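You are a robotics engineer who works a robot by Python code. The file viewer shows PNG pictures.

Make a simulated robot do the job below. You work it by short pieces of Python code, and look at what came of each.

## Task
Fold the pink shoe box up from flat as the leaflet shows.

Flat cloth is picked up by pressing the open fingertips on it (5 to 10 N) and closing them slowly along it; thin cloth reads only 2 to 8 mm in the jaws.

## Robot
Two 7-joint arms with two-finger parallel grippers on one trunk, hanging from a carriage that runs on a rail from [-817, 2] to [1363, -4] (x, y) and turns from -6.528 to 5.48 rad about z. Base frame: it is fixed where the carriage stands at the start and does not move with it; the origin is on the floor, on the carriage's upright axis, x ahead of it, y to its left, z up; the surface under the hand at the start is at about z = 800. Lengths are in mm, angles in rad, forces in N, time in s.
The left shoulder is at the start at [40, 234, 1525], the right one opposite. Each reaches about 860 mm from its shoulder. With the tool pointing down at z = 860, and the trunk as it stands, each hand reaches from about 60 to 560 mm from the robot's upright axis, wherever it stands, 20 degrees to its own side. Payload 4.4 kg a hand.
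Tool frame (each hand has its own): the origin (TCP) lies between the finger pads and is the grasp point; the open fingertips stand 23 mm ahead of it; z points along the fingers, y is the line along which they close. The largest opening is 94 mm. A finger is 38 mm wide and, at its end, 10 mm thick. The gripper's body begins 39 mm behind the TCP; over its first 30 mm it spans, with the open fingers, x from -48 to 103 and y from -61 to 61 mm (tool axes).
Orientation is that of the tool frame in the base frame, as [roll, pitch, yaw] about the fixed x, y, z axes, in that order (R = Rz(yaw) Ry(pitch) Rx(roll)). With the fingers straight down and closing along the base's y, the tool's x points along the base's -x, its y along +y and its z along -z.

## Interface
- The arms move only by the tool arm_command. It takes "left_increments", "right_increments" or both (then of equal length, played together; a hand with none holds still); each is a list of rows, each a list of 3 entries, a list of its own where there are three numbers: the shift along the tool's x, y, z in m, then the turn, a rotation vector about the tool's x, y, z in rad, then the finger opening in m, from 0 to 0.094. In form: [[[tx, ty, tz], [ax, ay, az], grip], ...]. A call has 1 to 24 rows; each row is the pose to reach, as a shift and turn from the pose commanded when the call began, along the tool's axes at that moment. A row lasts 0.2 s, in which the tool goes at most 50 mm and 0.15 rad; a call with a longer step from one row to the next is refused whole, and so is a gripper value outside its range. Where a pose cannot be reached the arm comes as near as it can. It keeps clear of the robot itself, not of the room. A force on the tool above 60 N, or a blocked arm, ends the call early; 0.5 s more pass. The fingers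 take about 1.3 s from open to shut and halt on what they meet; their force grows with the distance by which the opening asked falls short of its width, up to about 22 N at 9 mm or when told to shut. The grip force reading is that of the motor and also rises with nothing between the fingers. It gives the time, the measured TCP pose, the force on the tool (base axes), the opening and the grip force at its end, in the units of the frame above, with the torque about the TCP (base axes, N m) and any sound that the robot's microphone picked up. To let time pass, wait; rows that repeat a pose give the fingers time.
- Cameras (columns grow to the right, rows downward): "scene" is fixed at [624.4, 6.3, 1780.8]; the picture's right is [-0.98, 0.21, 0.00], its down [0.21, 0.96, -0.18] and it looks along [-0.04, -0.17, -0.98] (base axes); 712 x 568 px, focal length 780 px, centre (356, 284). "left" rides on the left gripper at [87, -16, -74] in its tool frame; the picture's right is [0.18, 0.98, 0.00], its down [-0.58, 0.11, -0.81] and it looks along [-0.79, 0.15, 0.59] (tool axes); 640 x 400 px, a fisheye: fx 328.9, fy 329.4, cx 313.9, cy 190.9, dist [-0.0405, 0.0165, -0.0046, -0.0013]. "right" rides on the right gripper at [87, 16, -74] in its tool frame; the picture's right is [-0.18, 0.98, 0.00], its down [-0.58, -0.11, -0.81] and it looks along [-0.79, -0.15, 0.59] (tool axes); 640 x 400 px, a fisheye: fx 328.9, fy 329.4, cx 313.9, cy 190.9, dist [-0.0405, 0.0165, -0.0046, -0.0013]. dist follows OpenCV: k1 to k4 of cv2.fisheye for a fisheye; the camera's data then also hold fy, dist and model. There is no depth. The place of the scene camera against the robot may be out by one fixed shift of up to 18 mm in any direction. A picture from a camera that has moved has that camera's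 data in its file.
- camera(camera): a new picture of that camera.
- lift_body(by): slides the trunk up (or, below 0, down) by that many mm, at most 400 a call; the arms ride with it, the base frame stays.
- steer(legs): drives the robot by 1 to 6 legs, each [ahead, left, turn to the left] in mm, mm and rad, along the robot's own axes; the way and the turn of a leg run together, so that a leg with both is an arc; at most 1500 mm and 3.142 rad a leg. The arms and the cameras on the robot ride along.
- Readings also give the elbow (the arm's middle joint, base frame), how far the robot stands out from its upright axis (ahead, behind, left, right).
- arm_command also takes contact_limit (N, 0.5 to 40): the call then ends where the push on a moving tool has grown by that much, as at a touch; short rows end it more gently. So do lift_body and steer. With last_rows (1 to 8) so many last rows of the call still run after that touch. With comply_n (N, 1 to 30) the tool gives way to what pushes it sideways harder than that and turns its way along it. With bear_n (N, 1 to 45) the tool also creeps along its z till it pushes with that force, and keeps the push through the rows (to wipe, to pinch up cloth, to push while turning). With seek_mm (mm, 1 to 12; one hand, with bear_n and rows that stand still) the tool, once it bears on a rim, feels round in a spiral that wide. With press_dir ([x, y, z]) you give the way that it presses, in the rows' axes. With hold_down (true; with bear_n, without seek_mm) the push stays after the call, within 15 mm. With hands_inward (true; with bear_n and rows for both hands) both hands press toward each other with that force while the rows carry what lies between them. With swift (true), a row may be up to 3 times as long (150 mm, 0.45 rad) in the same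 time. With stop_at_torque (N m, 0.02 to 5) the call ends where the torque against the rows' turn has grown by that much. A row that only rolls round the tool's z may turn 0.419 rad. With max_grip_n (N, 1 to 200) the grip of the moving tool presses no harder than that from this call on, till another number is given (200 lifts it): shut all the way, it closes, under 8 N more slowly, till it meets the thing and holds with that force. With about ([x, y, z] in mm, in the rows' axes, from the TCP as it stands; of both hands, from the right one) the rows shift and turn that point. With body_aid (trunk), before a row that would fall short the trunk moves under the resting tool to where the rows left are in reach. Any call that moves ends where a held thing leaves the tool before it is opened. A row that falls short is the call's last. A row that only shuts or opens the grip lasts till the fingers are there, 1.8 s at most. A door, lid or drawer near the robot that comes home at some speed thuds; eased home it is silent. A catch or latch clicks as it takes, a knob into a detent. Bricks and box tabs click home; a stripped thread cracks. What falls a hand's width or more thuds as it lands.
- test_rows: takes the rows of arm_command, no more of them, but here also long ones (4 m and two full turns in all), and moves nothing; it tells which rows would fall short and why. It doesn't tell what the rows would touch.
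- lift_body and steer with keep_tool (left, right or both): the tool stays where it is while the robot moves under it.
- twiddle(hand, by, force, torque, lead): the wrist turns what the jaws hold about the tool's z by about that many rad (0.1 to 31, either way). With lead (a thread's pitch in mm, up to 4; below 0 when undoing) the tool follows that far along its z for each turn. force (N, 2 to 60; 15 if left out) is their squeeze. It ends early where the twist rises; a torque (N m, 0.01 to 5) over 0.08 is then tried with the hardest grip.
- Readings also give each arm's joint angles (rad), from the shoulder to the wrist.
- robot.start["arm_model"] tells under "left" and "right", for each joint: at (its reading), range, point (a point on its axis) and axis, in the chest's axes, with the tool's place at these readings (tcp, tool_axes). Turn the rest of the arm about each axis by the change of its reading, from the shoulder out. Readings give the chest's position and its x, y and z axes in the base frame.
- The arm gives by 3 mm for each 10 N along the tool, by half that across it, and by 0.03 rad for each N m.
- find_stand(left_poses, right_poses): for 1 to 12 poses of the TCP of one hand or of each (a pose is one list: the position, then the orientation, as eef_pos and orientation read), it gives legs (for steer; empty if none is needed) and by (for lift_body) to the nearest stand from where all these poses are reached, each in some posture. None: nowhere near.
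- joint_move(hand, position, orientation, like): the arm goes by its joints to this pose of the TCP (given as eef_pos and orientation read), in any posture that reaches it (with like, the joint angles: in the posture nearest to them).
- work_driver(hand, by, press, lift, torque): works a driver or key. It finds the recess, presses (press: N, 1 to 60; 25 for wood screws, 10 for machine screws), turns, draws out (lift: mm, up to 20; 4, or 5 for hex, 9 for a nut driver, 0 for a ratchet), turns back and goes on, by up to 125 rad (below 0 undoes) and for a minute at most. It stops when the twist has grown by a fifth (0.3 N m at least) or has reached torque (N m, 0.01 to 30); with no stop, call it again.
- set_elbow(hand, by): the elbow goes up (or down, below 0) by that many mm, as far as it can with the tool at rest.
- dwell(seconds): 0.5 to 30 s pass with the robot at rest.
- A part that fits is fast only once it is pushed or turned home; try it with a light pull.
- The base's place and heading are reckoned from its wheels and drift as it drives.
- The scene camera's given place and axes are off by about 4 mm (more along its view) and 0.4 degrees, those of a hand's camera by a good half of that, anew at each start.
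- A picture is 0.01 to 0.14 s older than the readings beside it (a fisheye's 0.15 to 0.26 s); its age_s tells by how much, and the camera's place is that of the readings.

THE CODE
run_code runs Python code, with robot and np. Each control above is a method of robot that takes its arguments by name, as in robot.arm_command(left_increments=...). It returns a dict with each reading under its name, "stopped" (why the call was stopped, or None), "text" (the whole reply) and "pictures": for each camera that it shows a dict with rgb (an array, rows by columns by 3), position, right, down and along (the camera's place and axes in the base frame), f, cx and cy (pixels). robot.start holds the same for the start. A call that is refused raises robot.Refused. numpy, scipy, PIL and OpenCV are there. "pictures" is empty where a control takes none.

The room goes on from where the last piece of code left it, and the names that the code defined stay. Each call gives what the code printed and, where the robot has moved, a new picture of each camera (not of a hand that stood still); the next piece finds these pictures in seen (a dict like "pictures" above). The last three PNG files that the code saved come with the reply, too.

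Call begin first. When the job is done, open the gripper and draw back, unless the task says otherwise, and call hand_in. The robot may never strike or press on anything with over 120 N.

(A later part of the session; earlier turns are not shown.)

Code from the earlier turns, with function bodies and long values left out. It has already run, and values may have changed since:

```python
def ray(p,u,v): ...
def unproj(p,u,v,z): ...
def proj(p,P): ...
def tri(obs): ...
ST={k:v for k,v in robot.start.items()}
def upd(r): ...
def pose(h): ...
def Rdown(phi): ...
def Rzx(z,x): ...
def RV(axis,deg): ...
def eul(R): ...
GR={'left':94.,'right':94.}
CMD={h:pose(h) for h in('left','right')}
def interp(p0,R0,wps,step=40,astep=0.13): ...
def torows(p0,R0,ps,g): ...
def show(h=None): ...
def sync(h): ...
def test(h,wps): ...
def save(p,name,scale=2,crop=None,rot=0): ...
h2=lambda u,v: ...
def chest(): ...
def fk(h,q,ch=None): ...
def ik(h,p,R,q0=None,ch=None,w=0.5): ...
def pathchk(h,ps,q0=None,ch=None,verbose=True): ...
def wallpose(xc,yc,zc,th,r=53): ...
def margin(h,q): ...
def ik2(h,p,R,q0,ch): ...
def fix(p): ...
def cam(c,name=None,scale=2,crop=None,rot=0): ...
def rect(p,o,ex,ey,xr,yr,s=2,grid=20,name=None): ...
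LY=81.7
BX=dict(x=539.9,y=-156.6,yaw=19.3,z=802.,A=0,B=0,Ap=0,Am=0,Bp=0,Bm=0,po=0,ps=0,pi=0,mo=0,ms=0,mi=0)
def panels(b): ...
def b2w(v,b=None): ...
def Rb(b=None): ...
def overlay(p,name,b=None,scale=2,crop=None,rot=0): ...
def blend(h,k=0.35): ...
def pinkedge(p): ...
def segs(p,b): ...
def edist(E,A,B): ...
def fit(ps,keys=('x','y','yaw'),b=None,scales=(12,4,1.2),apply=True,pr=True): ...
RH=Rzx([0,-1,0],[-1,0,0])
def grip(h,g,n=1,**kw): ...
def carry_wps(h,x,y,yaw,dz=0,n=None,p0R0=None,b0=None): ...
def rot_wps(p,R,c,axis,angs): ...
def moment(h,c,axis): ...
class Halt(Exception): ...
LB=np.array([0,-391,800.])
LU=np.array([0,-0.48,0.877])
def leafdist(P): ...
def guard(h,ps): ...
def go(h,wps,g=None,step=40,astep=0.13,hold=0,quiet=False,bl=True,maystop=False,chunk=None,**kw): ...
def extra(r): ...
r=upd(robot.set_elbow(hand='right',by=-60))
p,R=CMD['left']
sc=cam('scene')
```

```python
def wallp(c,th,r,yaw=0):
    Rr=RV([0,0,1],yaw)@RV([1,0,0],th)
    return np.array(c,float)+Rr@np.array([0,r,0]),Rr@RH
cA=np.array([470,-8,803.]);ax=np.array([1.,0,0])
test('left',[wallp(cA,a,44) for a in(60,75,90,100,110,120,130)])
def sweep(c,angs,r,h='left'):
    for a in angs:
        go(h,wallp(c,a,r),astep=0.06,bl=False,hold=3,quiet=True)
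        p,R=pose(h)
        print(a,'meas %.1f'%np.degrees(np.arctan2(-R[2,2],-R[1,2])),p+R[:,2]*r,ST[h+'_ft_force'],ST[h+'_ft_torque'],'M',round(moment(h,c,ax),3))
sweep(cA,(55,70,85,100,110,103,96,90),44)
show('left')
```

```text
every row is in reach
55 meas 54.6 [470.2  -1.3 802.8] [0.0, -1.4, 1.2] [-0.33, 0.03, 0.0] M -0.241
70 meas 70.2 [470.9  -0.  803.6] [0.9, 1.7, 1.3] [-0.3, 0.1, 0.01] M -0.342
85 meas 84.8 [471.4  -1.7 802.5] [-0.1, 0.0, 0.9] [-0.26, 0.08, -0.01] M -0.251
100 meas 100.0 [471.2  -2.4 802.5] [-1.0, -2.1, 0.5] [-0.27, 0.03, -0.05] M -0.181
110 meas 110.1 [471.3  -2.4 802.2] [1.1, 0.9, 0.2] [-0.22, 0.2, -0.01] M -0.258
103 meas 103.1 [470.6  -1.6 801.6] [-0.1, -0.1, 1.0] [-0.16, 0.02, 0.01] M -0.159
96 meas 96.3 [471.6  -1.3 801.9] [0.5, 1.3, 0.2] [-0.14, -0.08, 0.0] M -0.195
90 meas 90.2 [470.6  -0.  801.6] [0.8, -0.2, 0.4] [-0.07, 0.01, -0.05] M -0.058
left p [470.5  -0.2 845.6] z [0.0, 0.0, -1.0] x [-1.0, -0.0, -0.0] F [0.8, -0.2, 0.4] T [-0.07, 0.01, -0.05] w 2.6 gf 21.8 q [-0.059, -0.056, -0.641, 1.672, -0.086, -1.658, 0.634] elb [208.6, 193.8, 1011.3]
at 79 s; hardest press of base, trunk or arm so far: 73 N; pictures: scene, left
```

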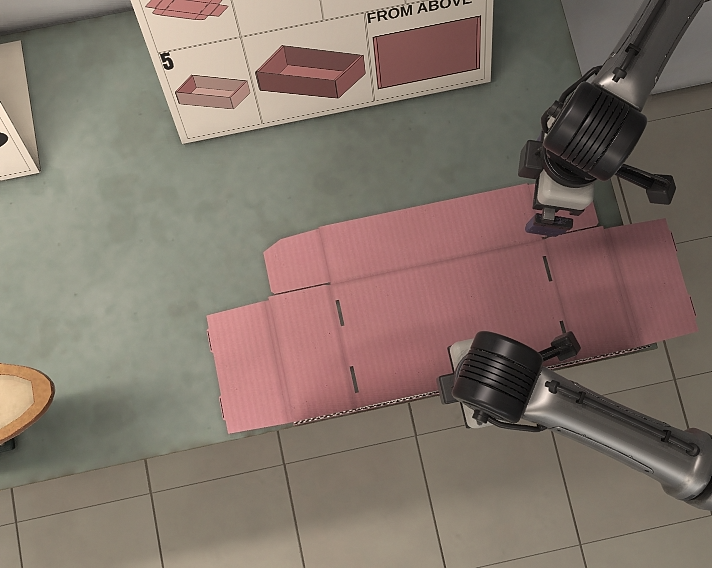

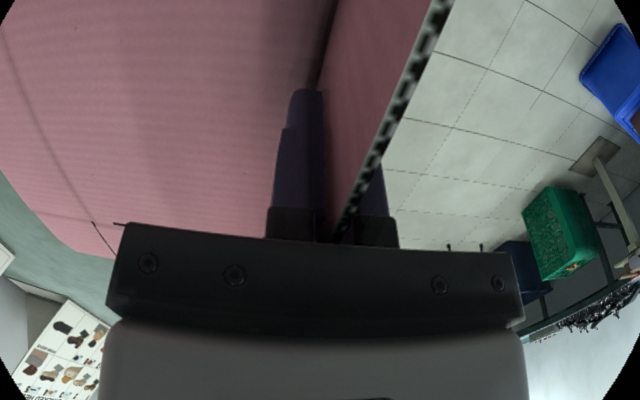

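```python
sync('left')
cA=np.array([470.5,-6,802.5])
sweep(cA,(105,117,104,92),44)
go('right',(np.array([262,-205,940.]),Rdown(175)),step=20,chunk=2)
show()
w=carry_wps('left',470,-50,-90,p0R0=wallp([470,-10,802.5],90,44),b0=dict(BX,x=470,y=-91.7,yaw=0))
w2=carry_wps('left',470,-91,-180,p0R0=w[-1],b0=dict(BX,x=470,y=-50,yaw=-90))
test('left',(w+w2)[2::3])
_=pathchk('left',(w+w2)[2::3])
```

```text
105 meas 105.0 [470.2  -7.4 803.2] [0.4, -0.7, 0.2] [-0.17, 0.14, 0.1] M -0.142
117 meas 116.7 [470.9  -8.2 802.2] [-0.2, 0.4, 0.9] [-0.22, -0.01, -0.02] M -0.255
104 meas 103.8 [471.   -7.7 803.5] [0.2, -0.6, -0.4] [-0.14, 0.01, 0.04] M -0.109
92 meas 92.0 [470.6  -8.  801.2] [1.1, -0.1, 0.2] [-0.06, -0.09, -0.02] M -0.056
right p [ 260.8 -206.5  940.8] z [0.0, 0.0, -1.0] x [-1.0, 0.09, -0.0] F [-0.8, -0.4, 0.4] T [0.02, -0.02, -0.01] w 93.7 gf 0.0 q [-0.559, 0.74, -0.691, 2.487, 0.103, -1.593, 1.052] elb [72.6, -471.7, 1125.9]
left p [470.6  -9.6 845.2] z [-0.0, 0.04, -1.0] x [-1.0, 0.0, 0.0] F [-0.9, -0.2, -0.6] T [-0.01, -0.02, -0.05] w 2.6 gf 21.5 q [0.864, 0.218, -1.895, 1.648, 0.801, -1.274, 1.682] elb [480.8, 286.7, 1136.8]
right p [ 260.8 -206.5  940.8] z [0.0, 0.0, -1.0] x [-1.0, 0.09, -0.0] F [-0.8, -0.4, 0.4] T [0.02, -0.02, -0.01] w 93.7 gf 0.0 q [-0.559, 0.74, -0.691, 2.487, 0.103, -1.593, 1.052] elb [72.6, -471.7, 1125.9]
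every row is in reach
[491.  -6. 846.] [0.93, 0.22, -1.94, 1.62, 0.85, -1.18, 1.41] err 0.0 elb [ 497.  288. 1151.]
[511.  -7. 846.] [0.98, 0.2, -1.98, 1.57, 0.92, -1.13, 1.13] err 0.0 elb [ 509.  280. 1165.]
[528. -13. 846.] [1.02, 0.16, -2.02, 1.52, 0.98, -1.08, 0.85] err 0.0 elb [ 519.  267. 1177.]
[541. -23. 846.] [1.06, 0.12, -2.05, 1.46, 1.04, -1.04, 0.57] err 0.0 elb [ 526.  251. 1187.]
[549. -36. 846.] [1.08, 0.07, -2.08, 1.41, 1.1, -1.01, 0.3] err 0.0 elb [ 531.  233. 1194.]
[552. -50. 846.] [1.1, 0.02, -2.11, 1.37, 1.14, -0.99, 0.04] err 0.0 elb [ 533.  215. 1199.]
[549. -78. 846.] [1.1, -0.06, -2.14, 1.3, 1.19, -0.98, -0.22] err 0.0 elb [ 531.  186. 1201.]
[ 541. -105.  846.] [1.1, -0.13, -2.16, 1.25, 1.22, -0.97, -0.47] err 0.0 elb [ 527.  159. 1201.]
[ 528. -128.  846.] [1.1, -0.2, -2.18, 1.21, 1.24, -0.97, -0.7] err 0.0 elb [ 520.  135. 1202.]
[ 511. -148.  846.] [1.09, -0.25, -2.21, 1.19, 1.26, -0.96, -0.92] err 0.0 elb [ 514.  115. 1203.]
[ 491. -163.  846.] [1.09, -0.3, -2.24, 1.19, 1.27, -0.96, -1.13] err 0.0 elb [ 508.   99. 1204.]
[ 470. -173.  846.] [1.09, -0.34, -2.28, 1.21, 1.27, -0.95, -1.33] err 0.0 elb [ 503.   86. 1206.]
at 89 s; hardest press of base, trunk or arm so far: 73 N; pictures: scene, right, left
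```

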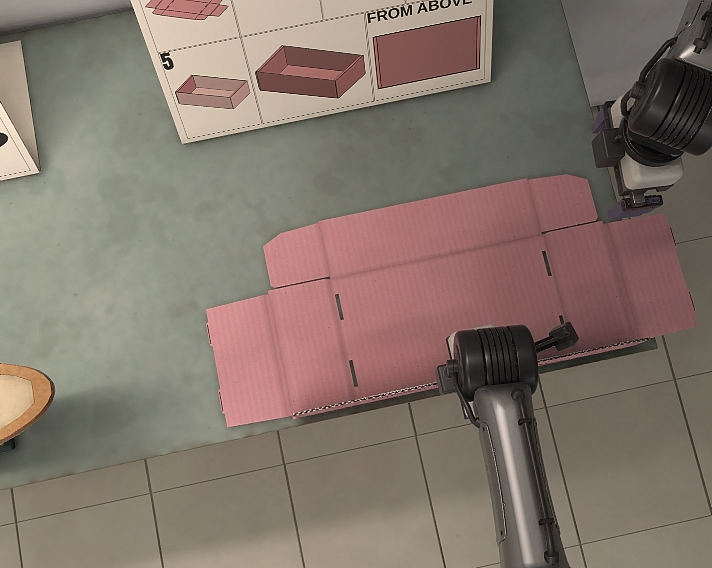

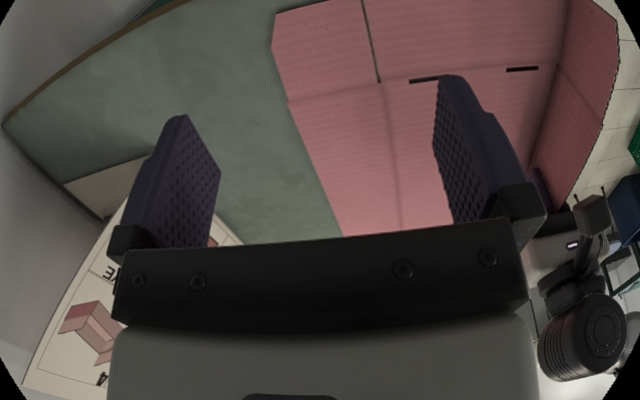

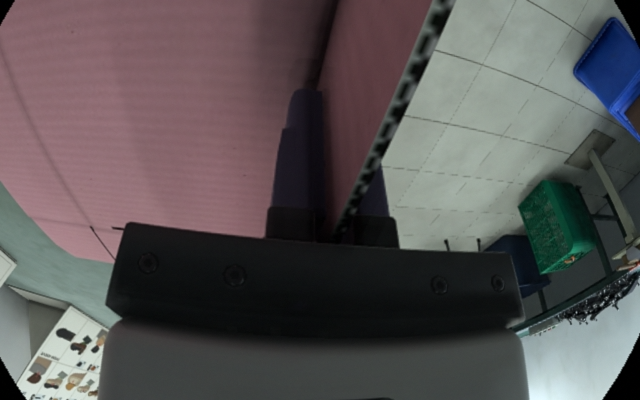

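```python
w=carry_wps('left',470,-50,-90,p0R0=wallp([470,-10,803.5],90,44),b0=dict(BX,x=470,y=-91.7,yaw=0))
w2=carry_wps('left',470,-91,-180,p0R0=w[-1],b0=dict(BX,x=470,y=-50,yaw=-90))
go('left',[wallp([470,-10,803.5],90,44)]+w[:12],step=10,astep=0.05,bl=False,hold=1)
BX.update(x=472,y=-64,yaw=-60,A=90)
sc=cam('scene');fit(sc);overlay(sc,'a.png')
```

```text
left p [540.5 -25.8 846.2] z [-0.0, 0.0, -1.0] x [-0.5, 0.86, 0.0] F [0.5, -0.2, -1.1] T [-0.11, 0.04, 0.03] w 2.6 gf 22.1 q [1.056, 0.112, -2.053, 1.449, 1.049, -1.038, 0.571] elb [525.2, 246.1, 1188.6]
{'x': 471.7, 'y': -69.6, 'yaw': -59.7} inl 880 / 1011
at 95 s; hardest press of base, trunk or arm so far: 73 N; pictures: scene, left, a.png
```

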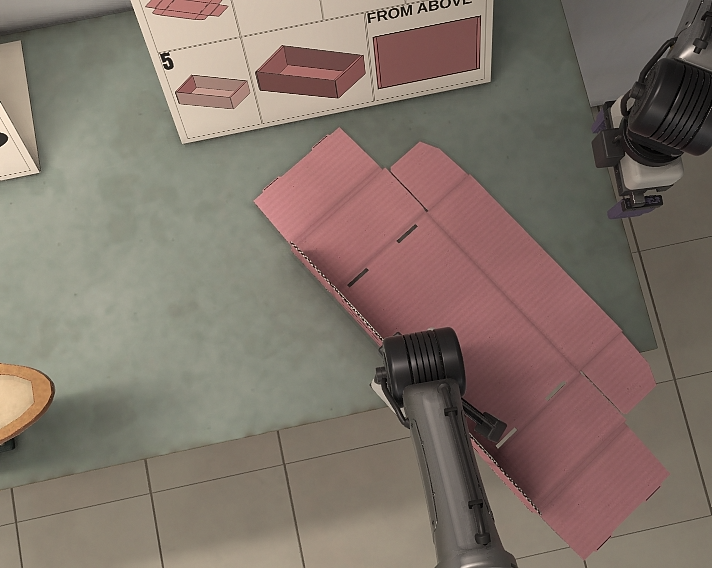

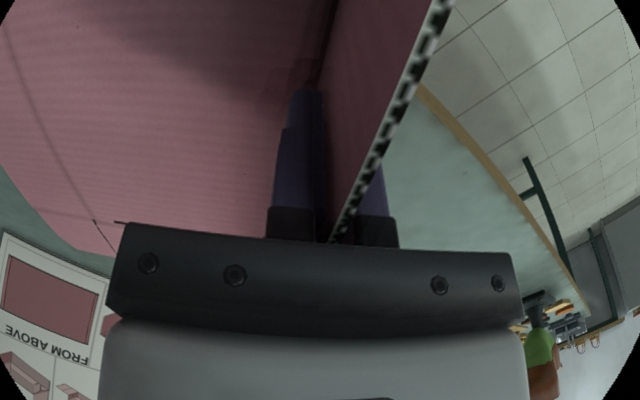

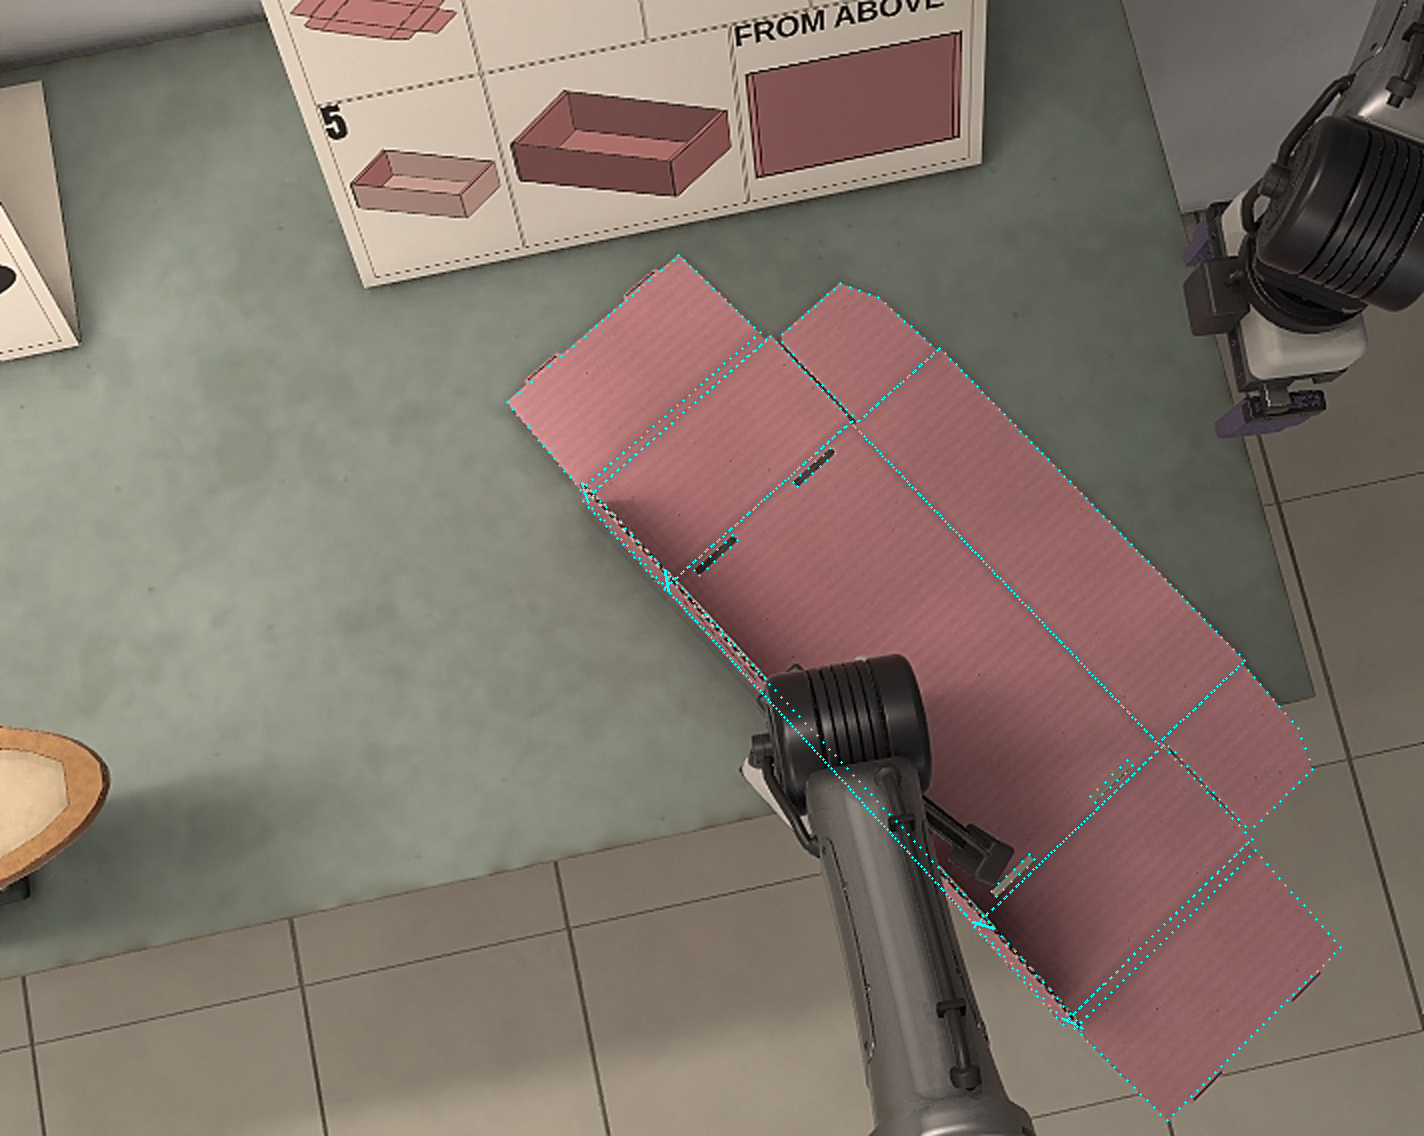

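```python
ww=[(a+[0,4,0],b_) for a,b_ in w[12:]+w2]
ww[-1]=(ww[-1][0]+[0,-1,0],ww[-1][1])
go('left',ww,step=10,astep=0.05,bl=False,hold=1)
BX.update(x=470,y=-91,yaw=-180,A=90)
sc=cam('scene');fit(sc);overlay(sc,'a.png')
```

```text
left p [ 471.5 -170.9  847.9] z [0.0, 0.0, -1.0] x [1.0, -0.0, 0.0] F [-0.1, 0.1, 0.7] T [0.07, -0.06, 0.02] w 2.6 gf 21.5 q [0.969, -0.253, -2.082, 1.211, 1.086, -1.1, -1.405] elb [489.5, 113.7, 1171.0]
{'x': 469.4, 'y': -89.5, 'yaw': -179.9} inl 827 / 1023
at 106 s; hardest press of base, trunk or arm so far: 73 N; pictures: scene, left, a.png
```

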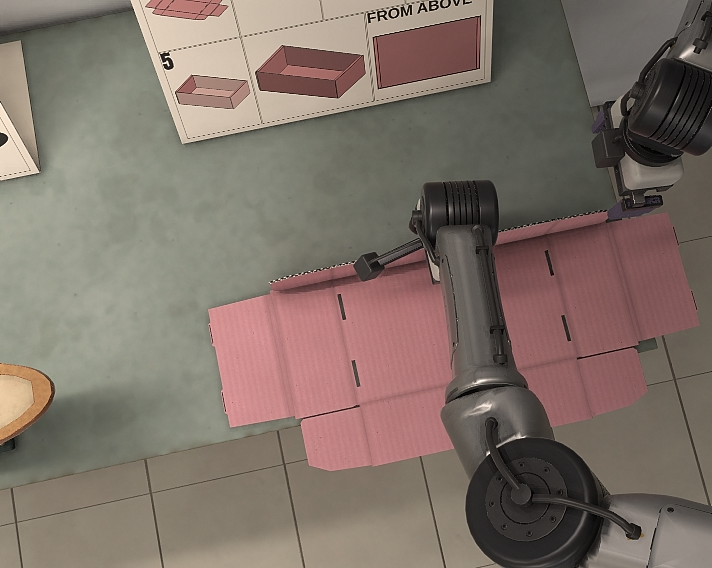

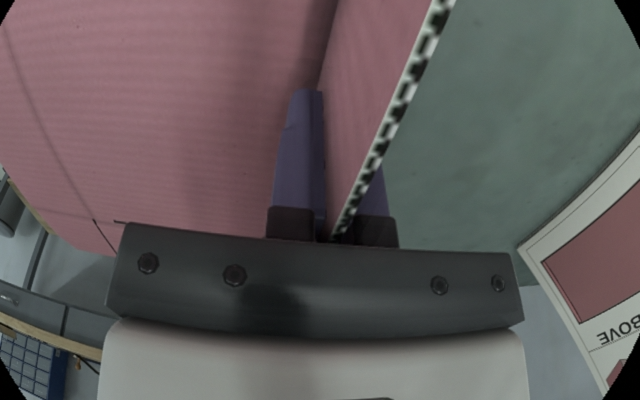

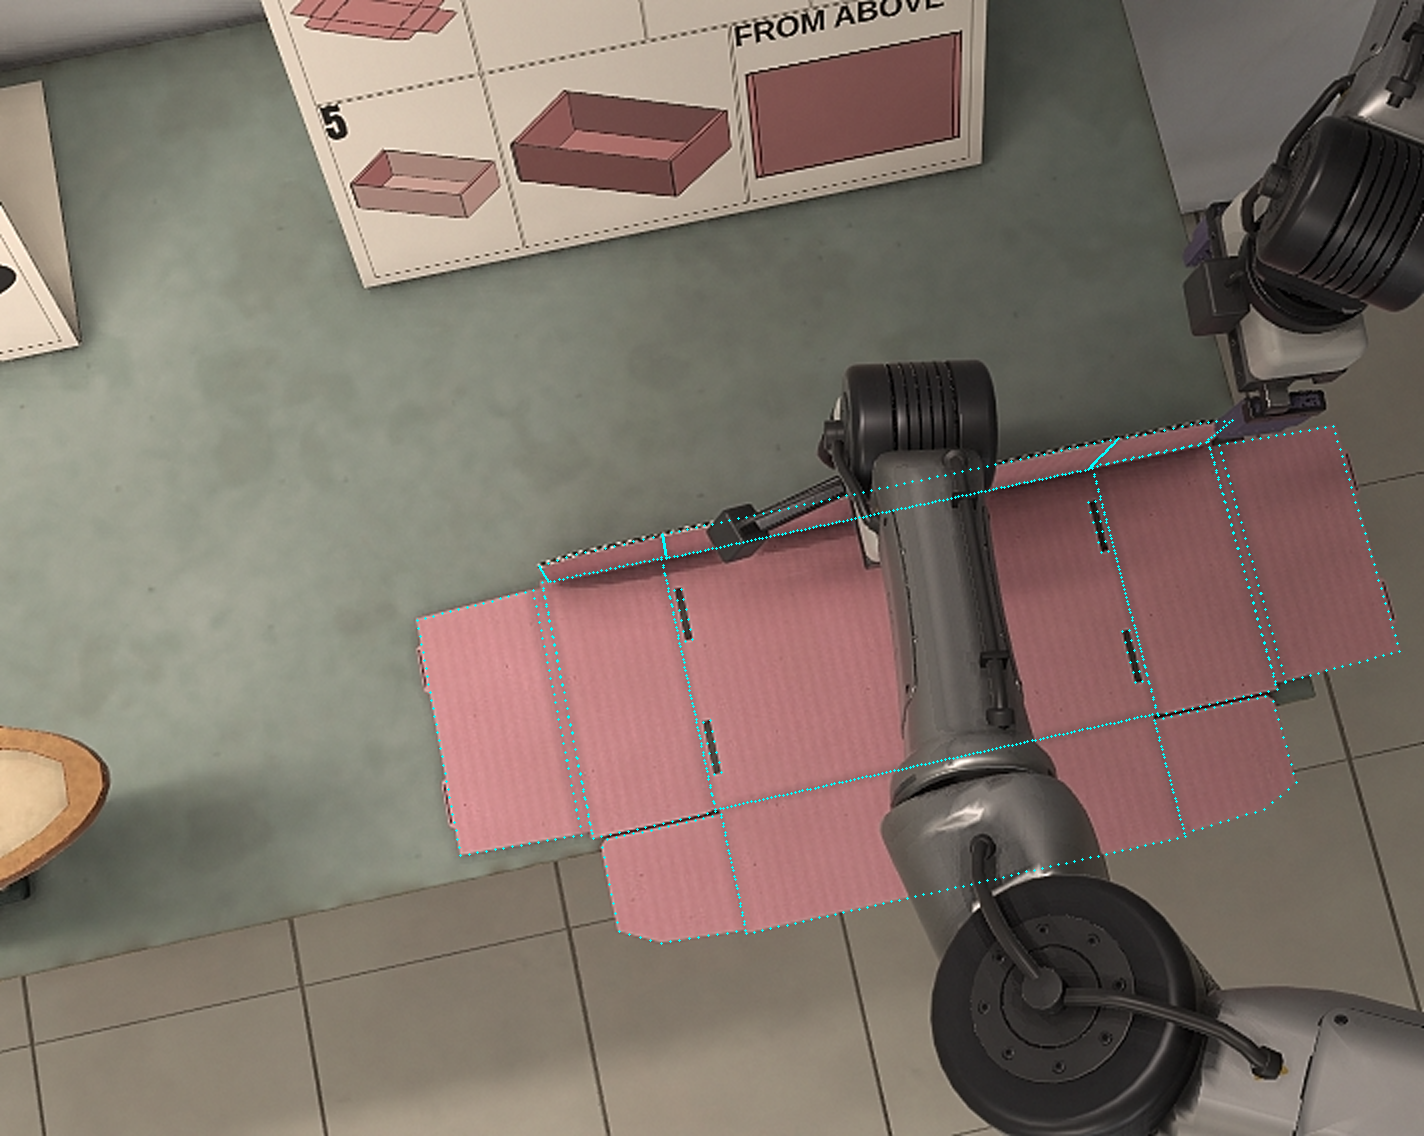

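```python
BX.update(yaw=0.1,A=0,B=90)
p,R=CMD['left']
go('left',(p+[0,0,-1.5],R),bl=False,quiet=True)
grip('left',40,2)
go('left',(p+[0,0,90],R),step=25)
go('left',[(np.array([490,-60,960.]),Rdown(60)),(np.array([490,40,950.]),Rdown(120)),(np.array([480,110,930.]),Rdown(180))])
go('left',[(np.array([470,120,860.]),RH),(np.array([470,110,802.]),RH)],hold=2)
sc=cam('scene');fit(sc,keys=('x','y','yaw','B'));overlay(sc,'a.png')
overlay(cam('right'),'b.png')
```

```text
grip left 40.7 0.1 F [-0.1, -0.3, -0.1] T [-0.02, -0.03, -0.02]  
left p [ 470.7 -171.3  940.1] z [0.0, 0.0, -1.0] x [1.0, -0.0, 0.0] F [0.9, -0.5, 0.8] T [0.0, -0.01, -0.01] w 40.7 gf 0.1 q [1.121, -0.202, -1.977, 1.48, 1.136, -1.251, -1.297] elb [525.9, 130.2, 1214.7]
left p [477.6 110.3 931.5] z [-0.0, 0.0, -1.0] x [-1.0, -0.01, 0.0] F [-0.4, -0.4, -0.7] T [0.0, 0.01, 0.02] w 40.7 gf 0.1 q [0.646, 0.621, -1.445, 2.056, 0.716, -1.529, 1.41] elb [400.9, 429.5, 1129.2]
left p [468.7 108.4 802.2] z [0.0, -1.0, -0.0] x [-1.0, -0.0, 0.0] F [-0.8, -0.5, -0.8] T [0.0, -0.04, -0.02] w 40.7 gf 0.0 q [0.12, 0.44, -0.874, 1.037, 2.463, -1.18, -0.806] elb [268.3, 371.7, 1041.7]
{'x': 469.6, 'y': -89.2, 'yaw': 0.1, 'B': 83.8} inl 1043 / 1118
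at 119 s; hardest press of base, trunk or arm so far: 73 N; pictures: scene, left, a.png, b.png
```

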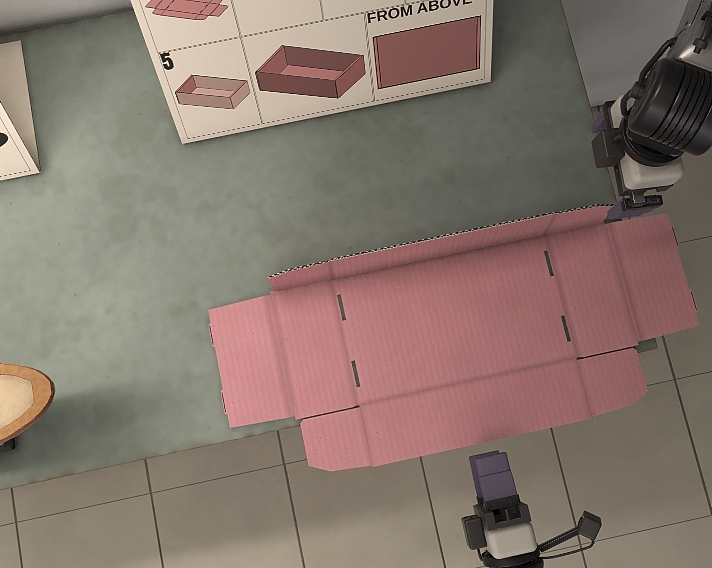

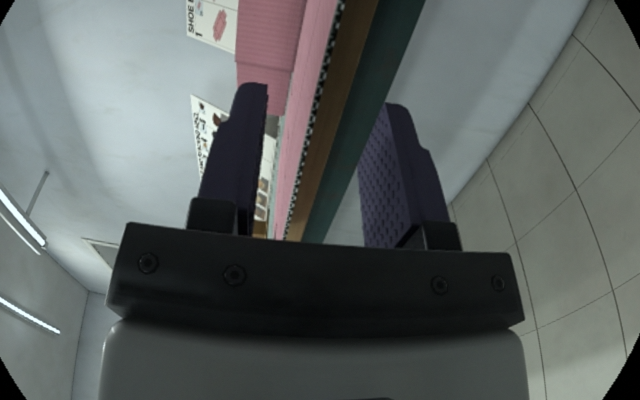

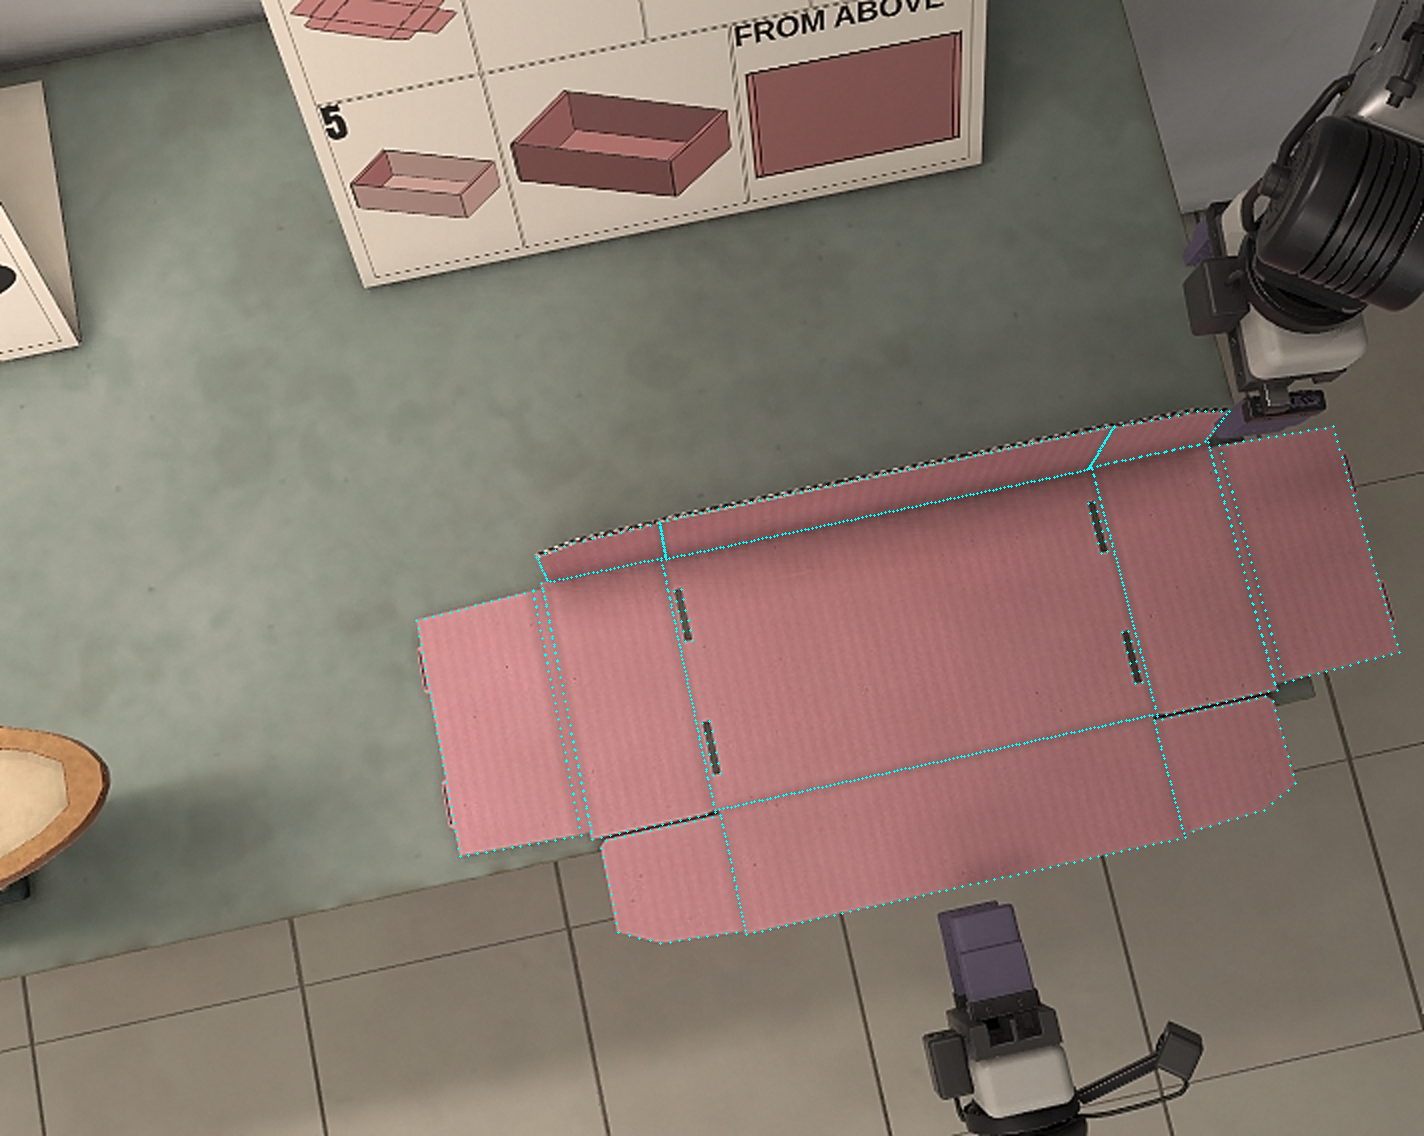

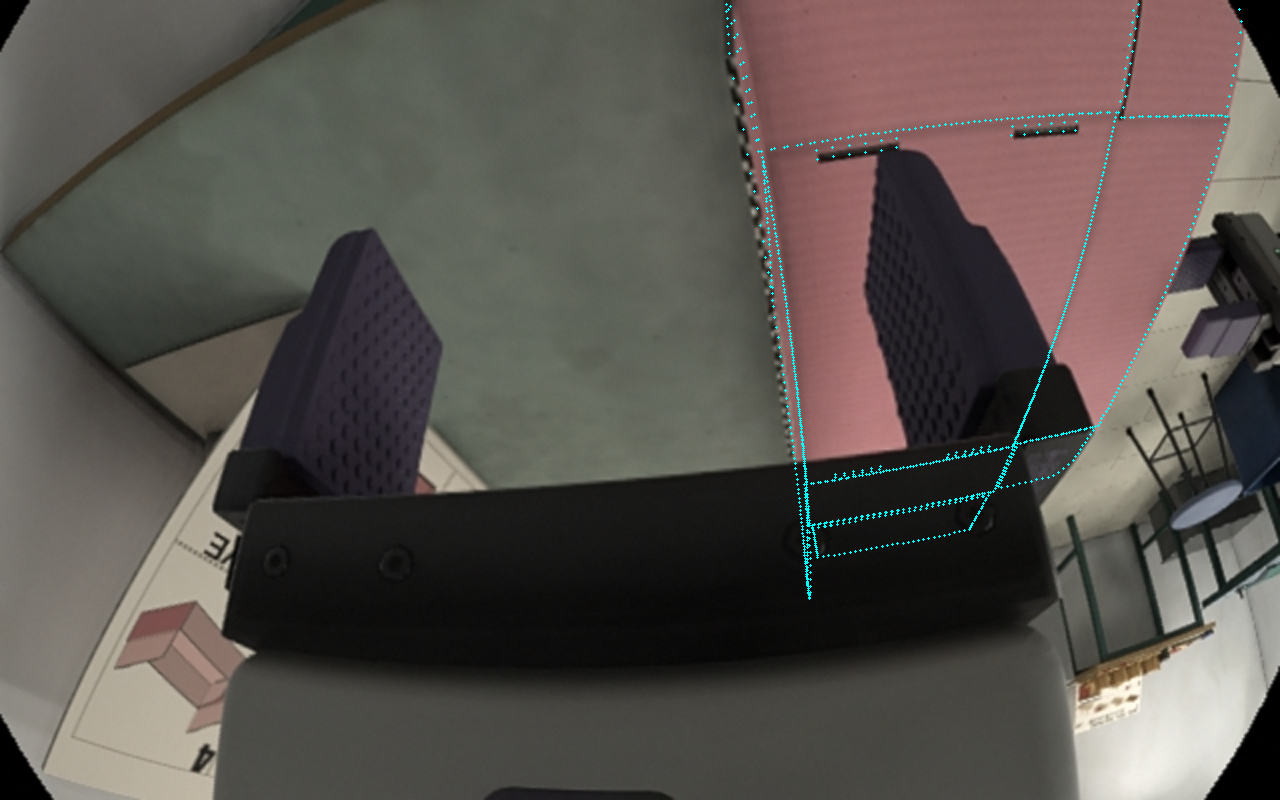

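```python
cA=b2w([0,LY,-0.3]);print(cA)
go('left',wallp(cA,0,46),step=20,hold=2)
grip('left',0,3)
cA[2]=802.3
test('left',[wallp(cA,a,46) for a in(20,45,60,75,90,100,110,120,130)])
sweep(cA,(20,50,80,100),46)
cA[1]-=4
sweep(cA,(115,125),46)
show('left')
r=upd(robot.dwell(seconds=1.5));print(ST['left_ft_torque'],ST['left_ft_force'])
sweep(cA,(108,90),46)
r=upd(robot.dwell(seconds=1.5));print(ST['left_ft_torque'],ST['left_ft_force'])
```

```text
[469.5  -7.5 801.7]
left p [467.4  38.8 802.7] z [0.0, -1.0, -0.0] x [-1.0, -0.0, 0.0] F [-0.1, -0.2, -0.1] T [0.0, 0.01, 0.02] w 40.7 gf 0.0 q [0.136, 0.339, -0.913, 1.04, 2.424, -1.073, -0.787] elb [275.4, 337.7, 1028.2]
grip left 2.6 22.3 F [0.2, -0.6, 0.2] T [0.04, -0.07, 0.02]  
every row is in reach
20 meas 19.4 [469.9  -8.3 803.3] [-0.8, -0.8, 1.4] [-0.33, -0.02, 0.07] M -0.257
50 meas 49.2 [469.5  -8.3 800.7] [-0.4, -0.2, 1.8] [-0.37, -0.06, -0.1] M -0.311
80 meas 79.7 [471.   -6.6 802.2] [1.2, 0.4, 1.1] [-0.25, -0.34, 0.1] M -0.258
100 meas 99.7 [469.7  -7.9 803.5] [-0.1, -0.8, 0.6] [-0.22, -0.19, -0.04] M -0.188
115 meas 114.8 [470.7 -11.7 802.3] [-0.1, 1.4, 7.0] [-0.13, -0.15, -0.02] M -0.325
125 meas 124.4 [470.8 -10.5 802.4] [1.4, -0.6, 2.5] [-0.25, -0.11, 0.02] M -0.29
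left p [470.7 -36.5 840.3] z [0.0, 0.57, -0.82] x [-1.0, -0.0, -0.0] F [1.4, -0.6, 2.5] T [-0.25, -0.11, 0.02] w 2.6 gf 21.5 q [0.661, -0.079, -1.709, 1.227, 0.661, -1.881, 1.511] elb [430.1, 171.1, 1089.6]
[-0.26, -0.11, 0.04] [1.8, -1.3, 2.5]
108 meas 108.1 [470.1 -11.5 802.1] [0.5, -0.6, 3.6] [-0.09, -0.17, -0.01] M -0.116
90 meas 90.1 [469.8 -11.7 802.5] [-0.3, 0.6, 2.5] [-0.02, -0.08, -0.08] M -0.049
[-0.01, -0.1, -0.04] [-0.7, 0.6, 2.5]
at 141 s; hardest press of base, trunk or arm so far: 73 N; pictures: scene, left
```

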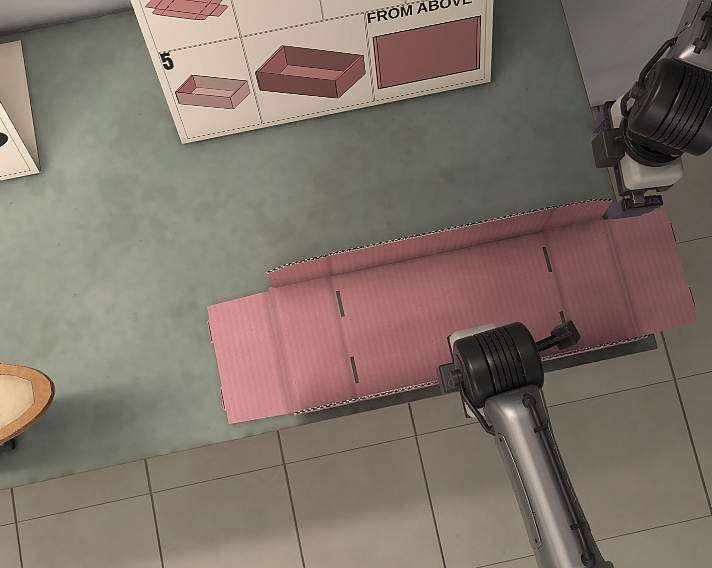

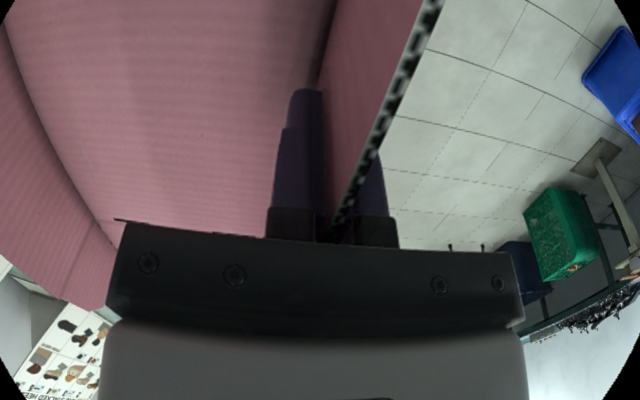

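```python
grip('left',40,2)
p,R=CMD['left']
go('left',[(p+[0,0,90],R),(np.array([470,100,950.]),R)],step=30)
BX.update(A=90)
sc=cam('scene');pl=cam('left');pr=cam('right');fit(sc,keys=('x','y','yaw','A','B'));overlay(sc,'a.png');overlay(pl,'b.png')
```

```text
grip left 40.4 0.1 F [-0.2, 0.0, 0.5] T [-0.01, 0.0, 0.02]  
left p [469.8  97.9 948.3] z [-0.0, 0.0, -1.0] x [-1.0, -0.0, -0.0] F [0.2, -0.3, -0.2] T [0.02, 0.02, 0.0] w 40.4 gf 0.1 q [0.717, 0.602, -1.511, 2.107, 0.752, -1.553, 1.492] elb [420.2, 418.4, 1139.8]
{'x': 470.2, 'y': -94.7, 'yaw': 0.2, 'A': 90.4, 'B': 82.6} inl 1086 / 1206
at 144 s; hardest press of base, trunk or arm so far: 73 N; pictures: scene, left, a.png, b.png
```

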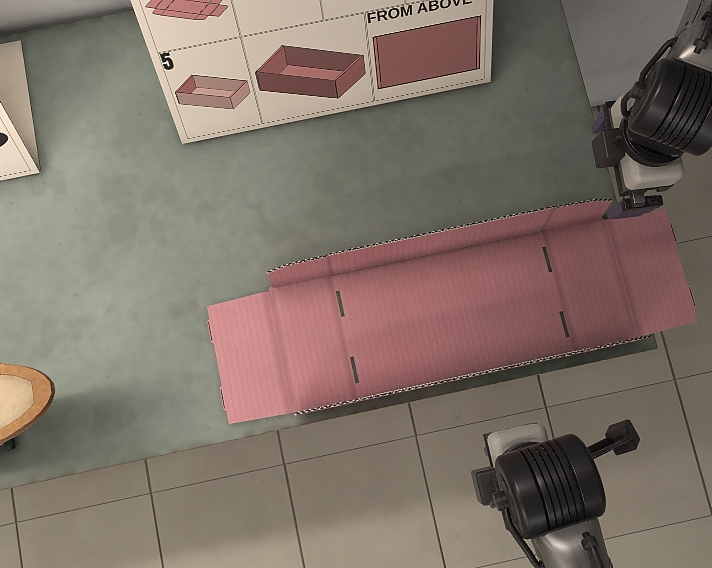

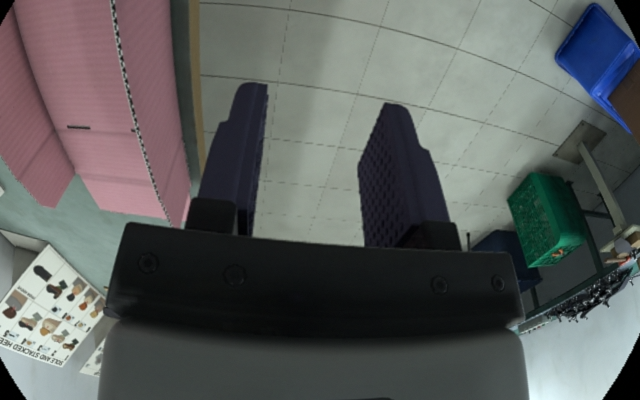

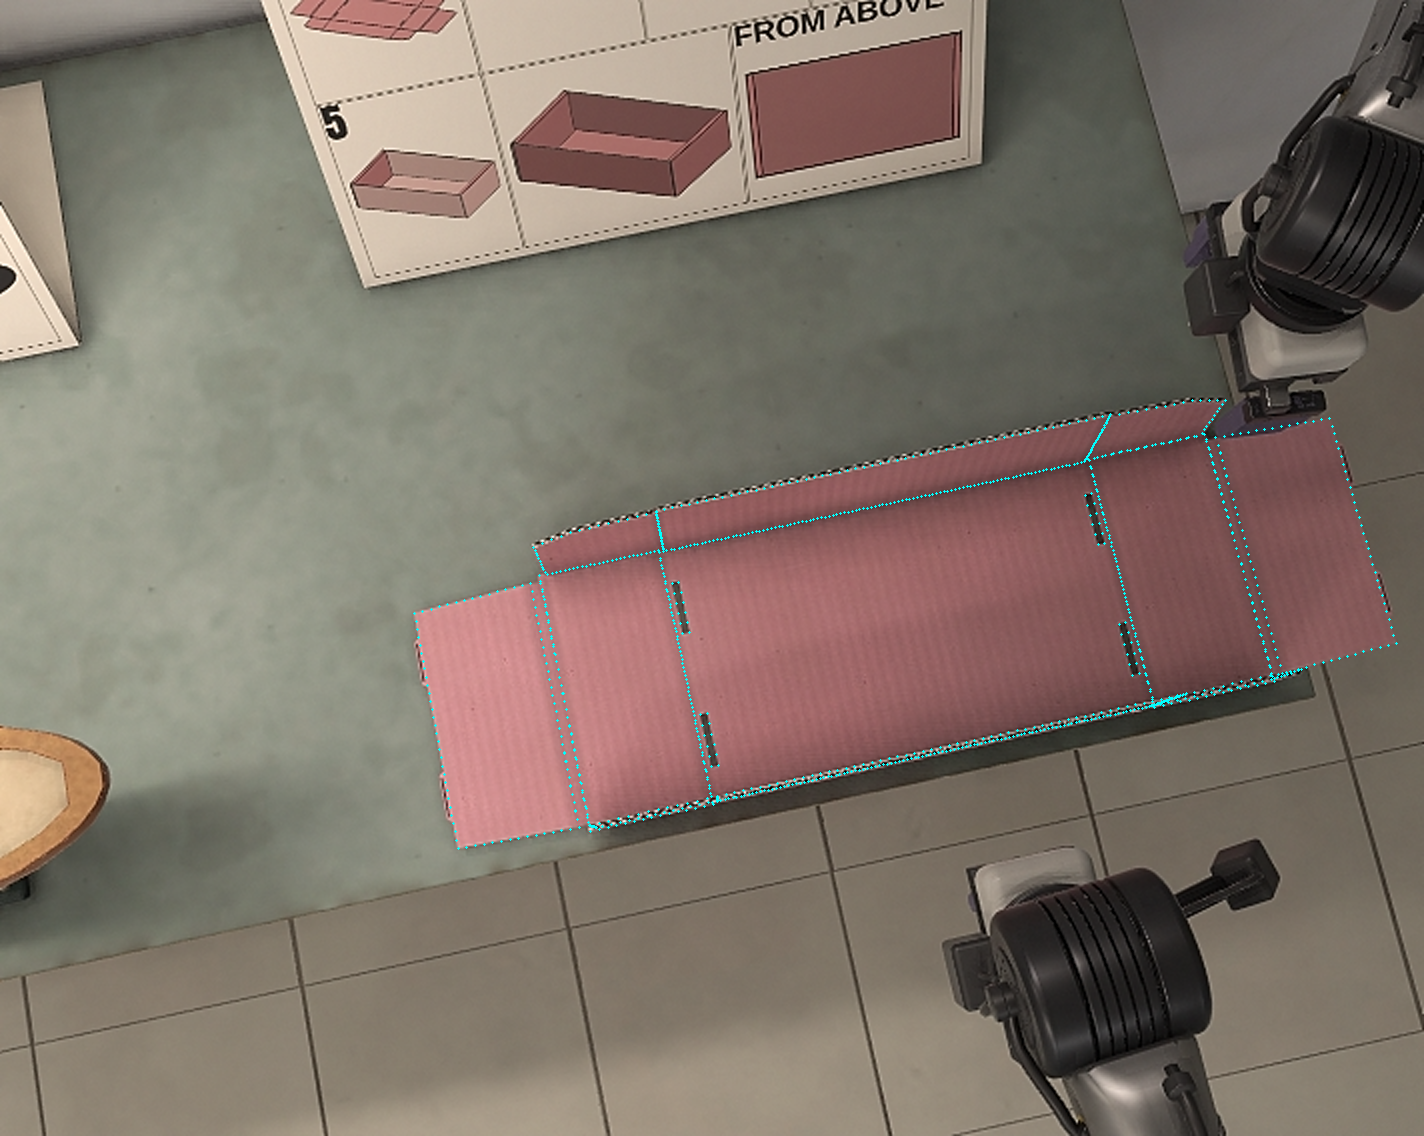

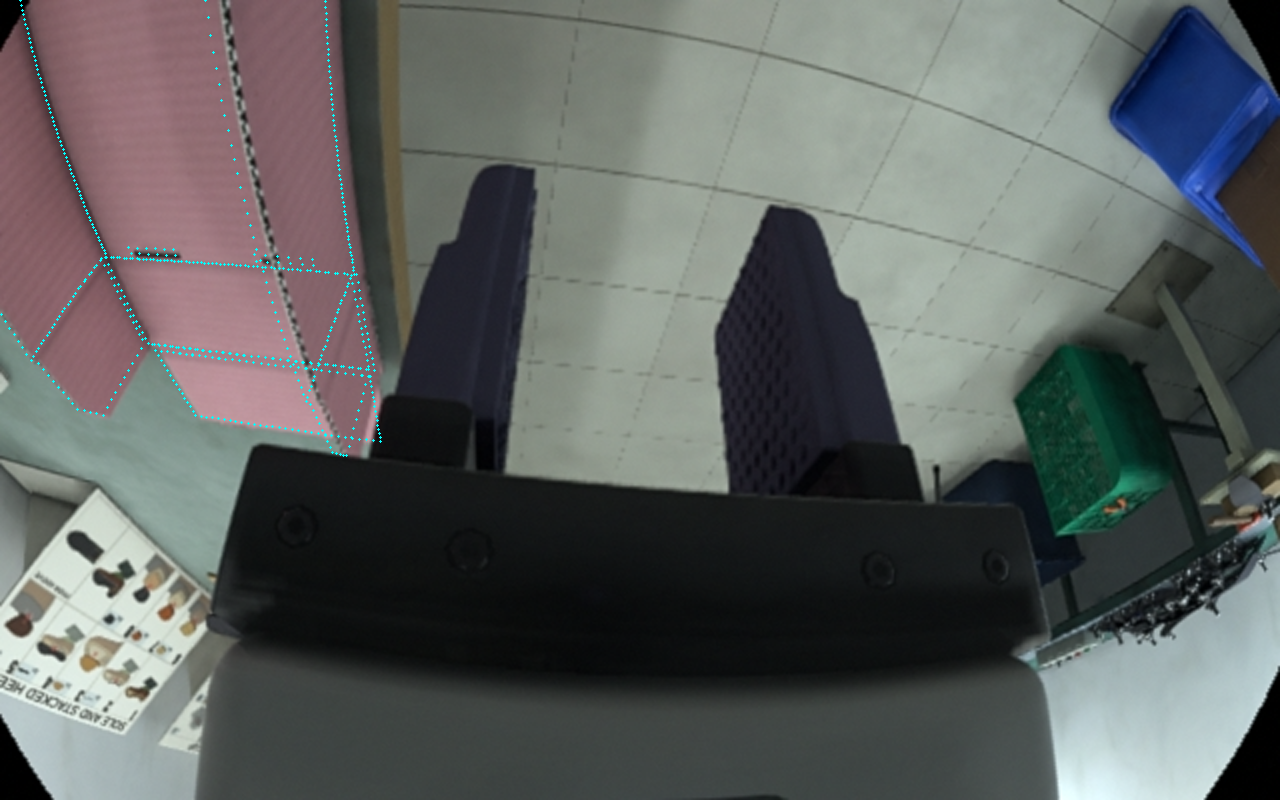

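```python
cB=b2w([0,-LY,0.3]);cB[1]-=0.5;print(cB)
W_=[wallp(cB,96,135),wallp(cB,96,47),wallp(cB,54,47),wallp(cB,90,47)]
test('left',W_)
go('left',W_[0],g=44)
go('left',W_[1],step=20,hold=2)
grip('left',0,3)
sweep(cB,(85,70,54),47)
r=upd(robot.dwell(seconds=1.5));print(ST['left_ft_torque'],ST['left_ft_force'])
sweep(cB,(72,90),47)
```

```text
[ 470.4 -176.9  802.3]
every row is in reach
left p [ 471.  -192.2  937.6] z [-0.0, 0.11, -0.99] x [-1.0, 0.0, 0.0] F [-0.1, -0.3, -0.2] T [0.02, -0.05, 0.03] w 43.5 gf 0.0 q [0.737, -0.234, -1.559, 1.332, 0.735, -1.679, 1.559] elb [446.7, 121.0, 1117.6]
left p [ 469.6 -180.5  847.7] z [-0.0, 0.11, -0.99] x [-1.0, 0.0, 0.0] F [-0.3, 0.0, 0.4] T [0.0, 0.02, -0.03] w 43.5 gf 0.0 q [0.641, -0.243, -1.613, 1.105, 0.656, -1.475, 1.466] elb [417.5, 114.9, 1099.2]
grip left 2.5 22.2 F [0.8, 0.0, 1.2] T [0.01, 0.0, 0.02]  
85 meas 85.0 [ 470.3 -174.1  802.9] [0.4, -0.7, -0.3] [0.08, 0.03, -0.02] M 0.111
70 meas 70.4 [ 470.9 -174.7  802.3] [-0.3, 0.7, 0.7] [0.17, -0.21, 0.06] M 0.152
54 meas 54.7 [ 469.9 -172.9  803. ] [0.0, 0.4, 1.0] [0.21, 0.02, 0.05] M 0.226
[0.23, 0.15, -0.08] [0.7, -0.1, 0.9]
72 meas 72.1 [ 470.8 -175.9  803.7] [-0.5, 0.4, 0.0] [0.1, -0.16, 0.07] M 0.082
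90 meas 90.0 [ 468.5 -174.2  804.1] [0.3, -0.1, -1.6] [-0.03, -0.02, 0.01] M -0.029
at 160 s; hardest press of base, trunk or arm so far: 73 N; pictures: scene, left
```

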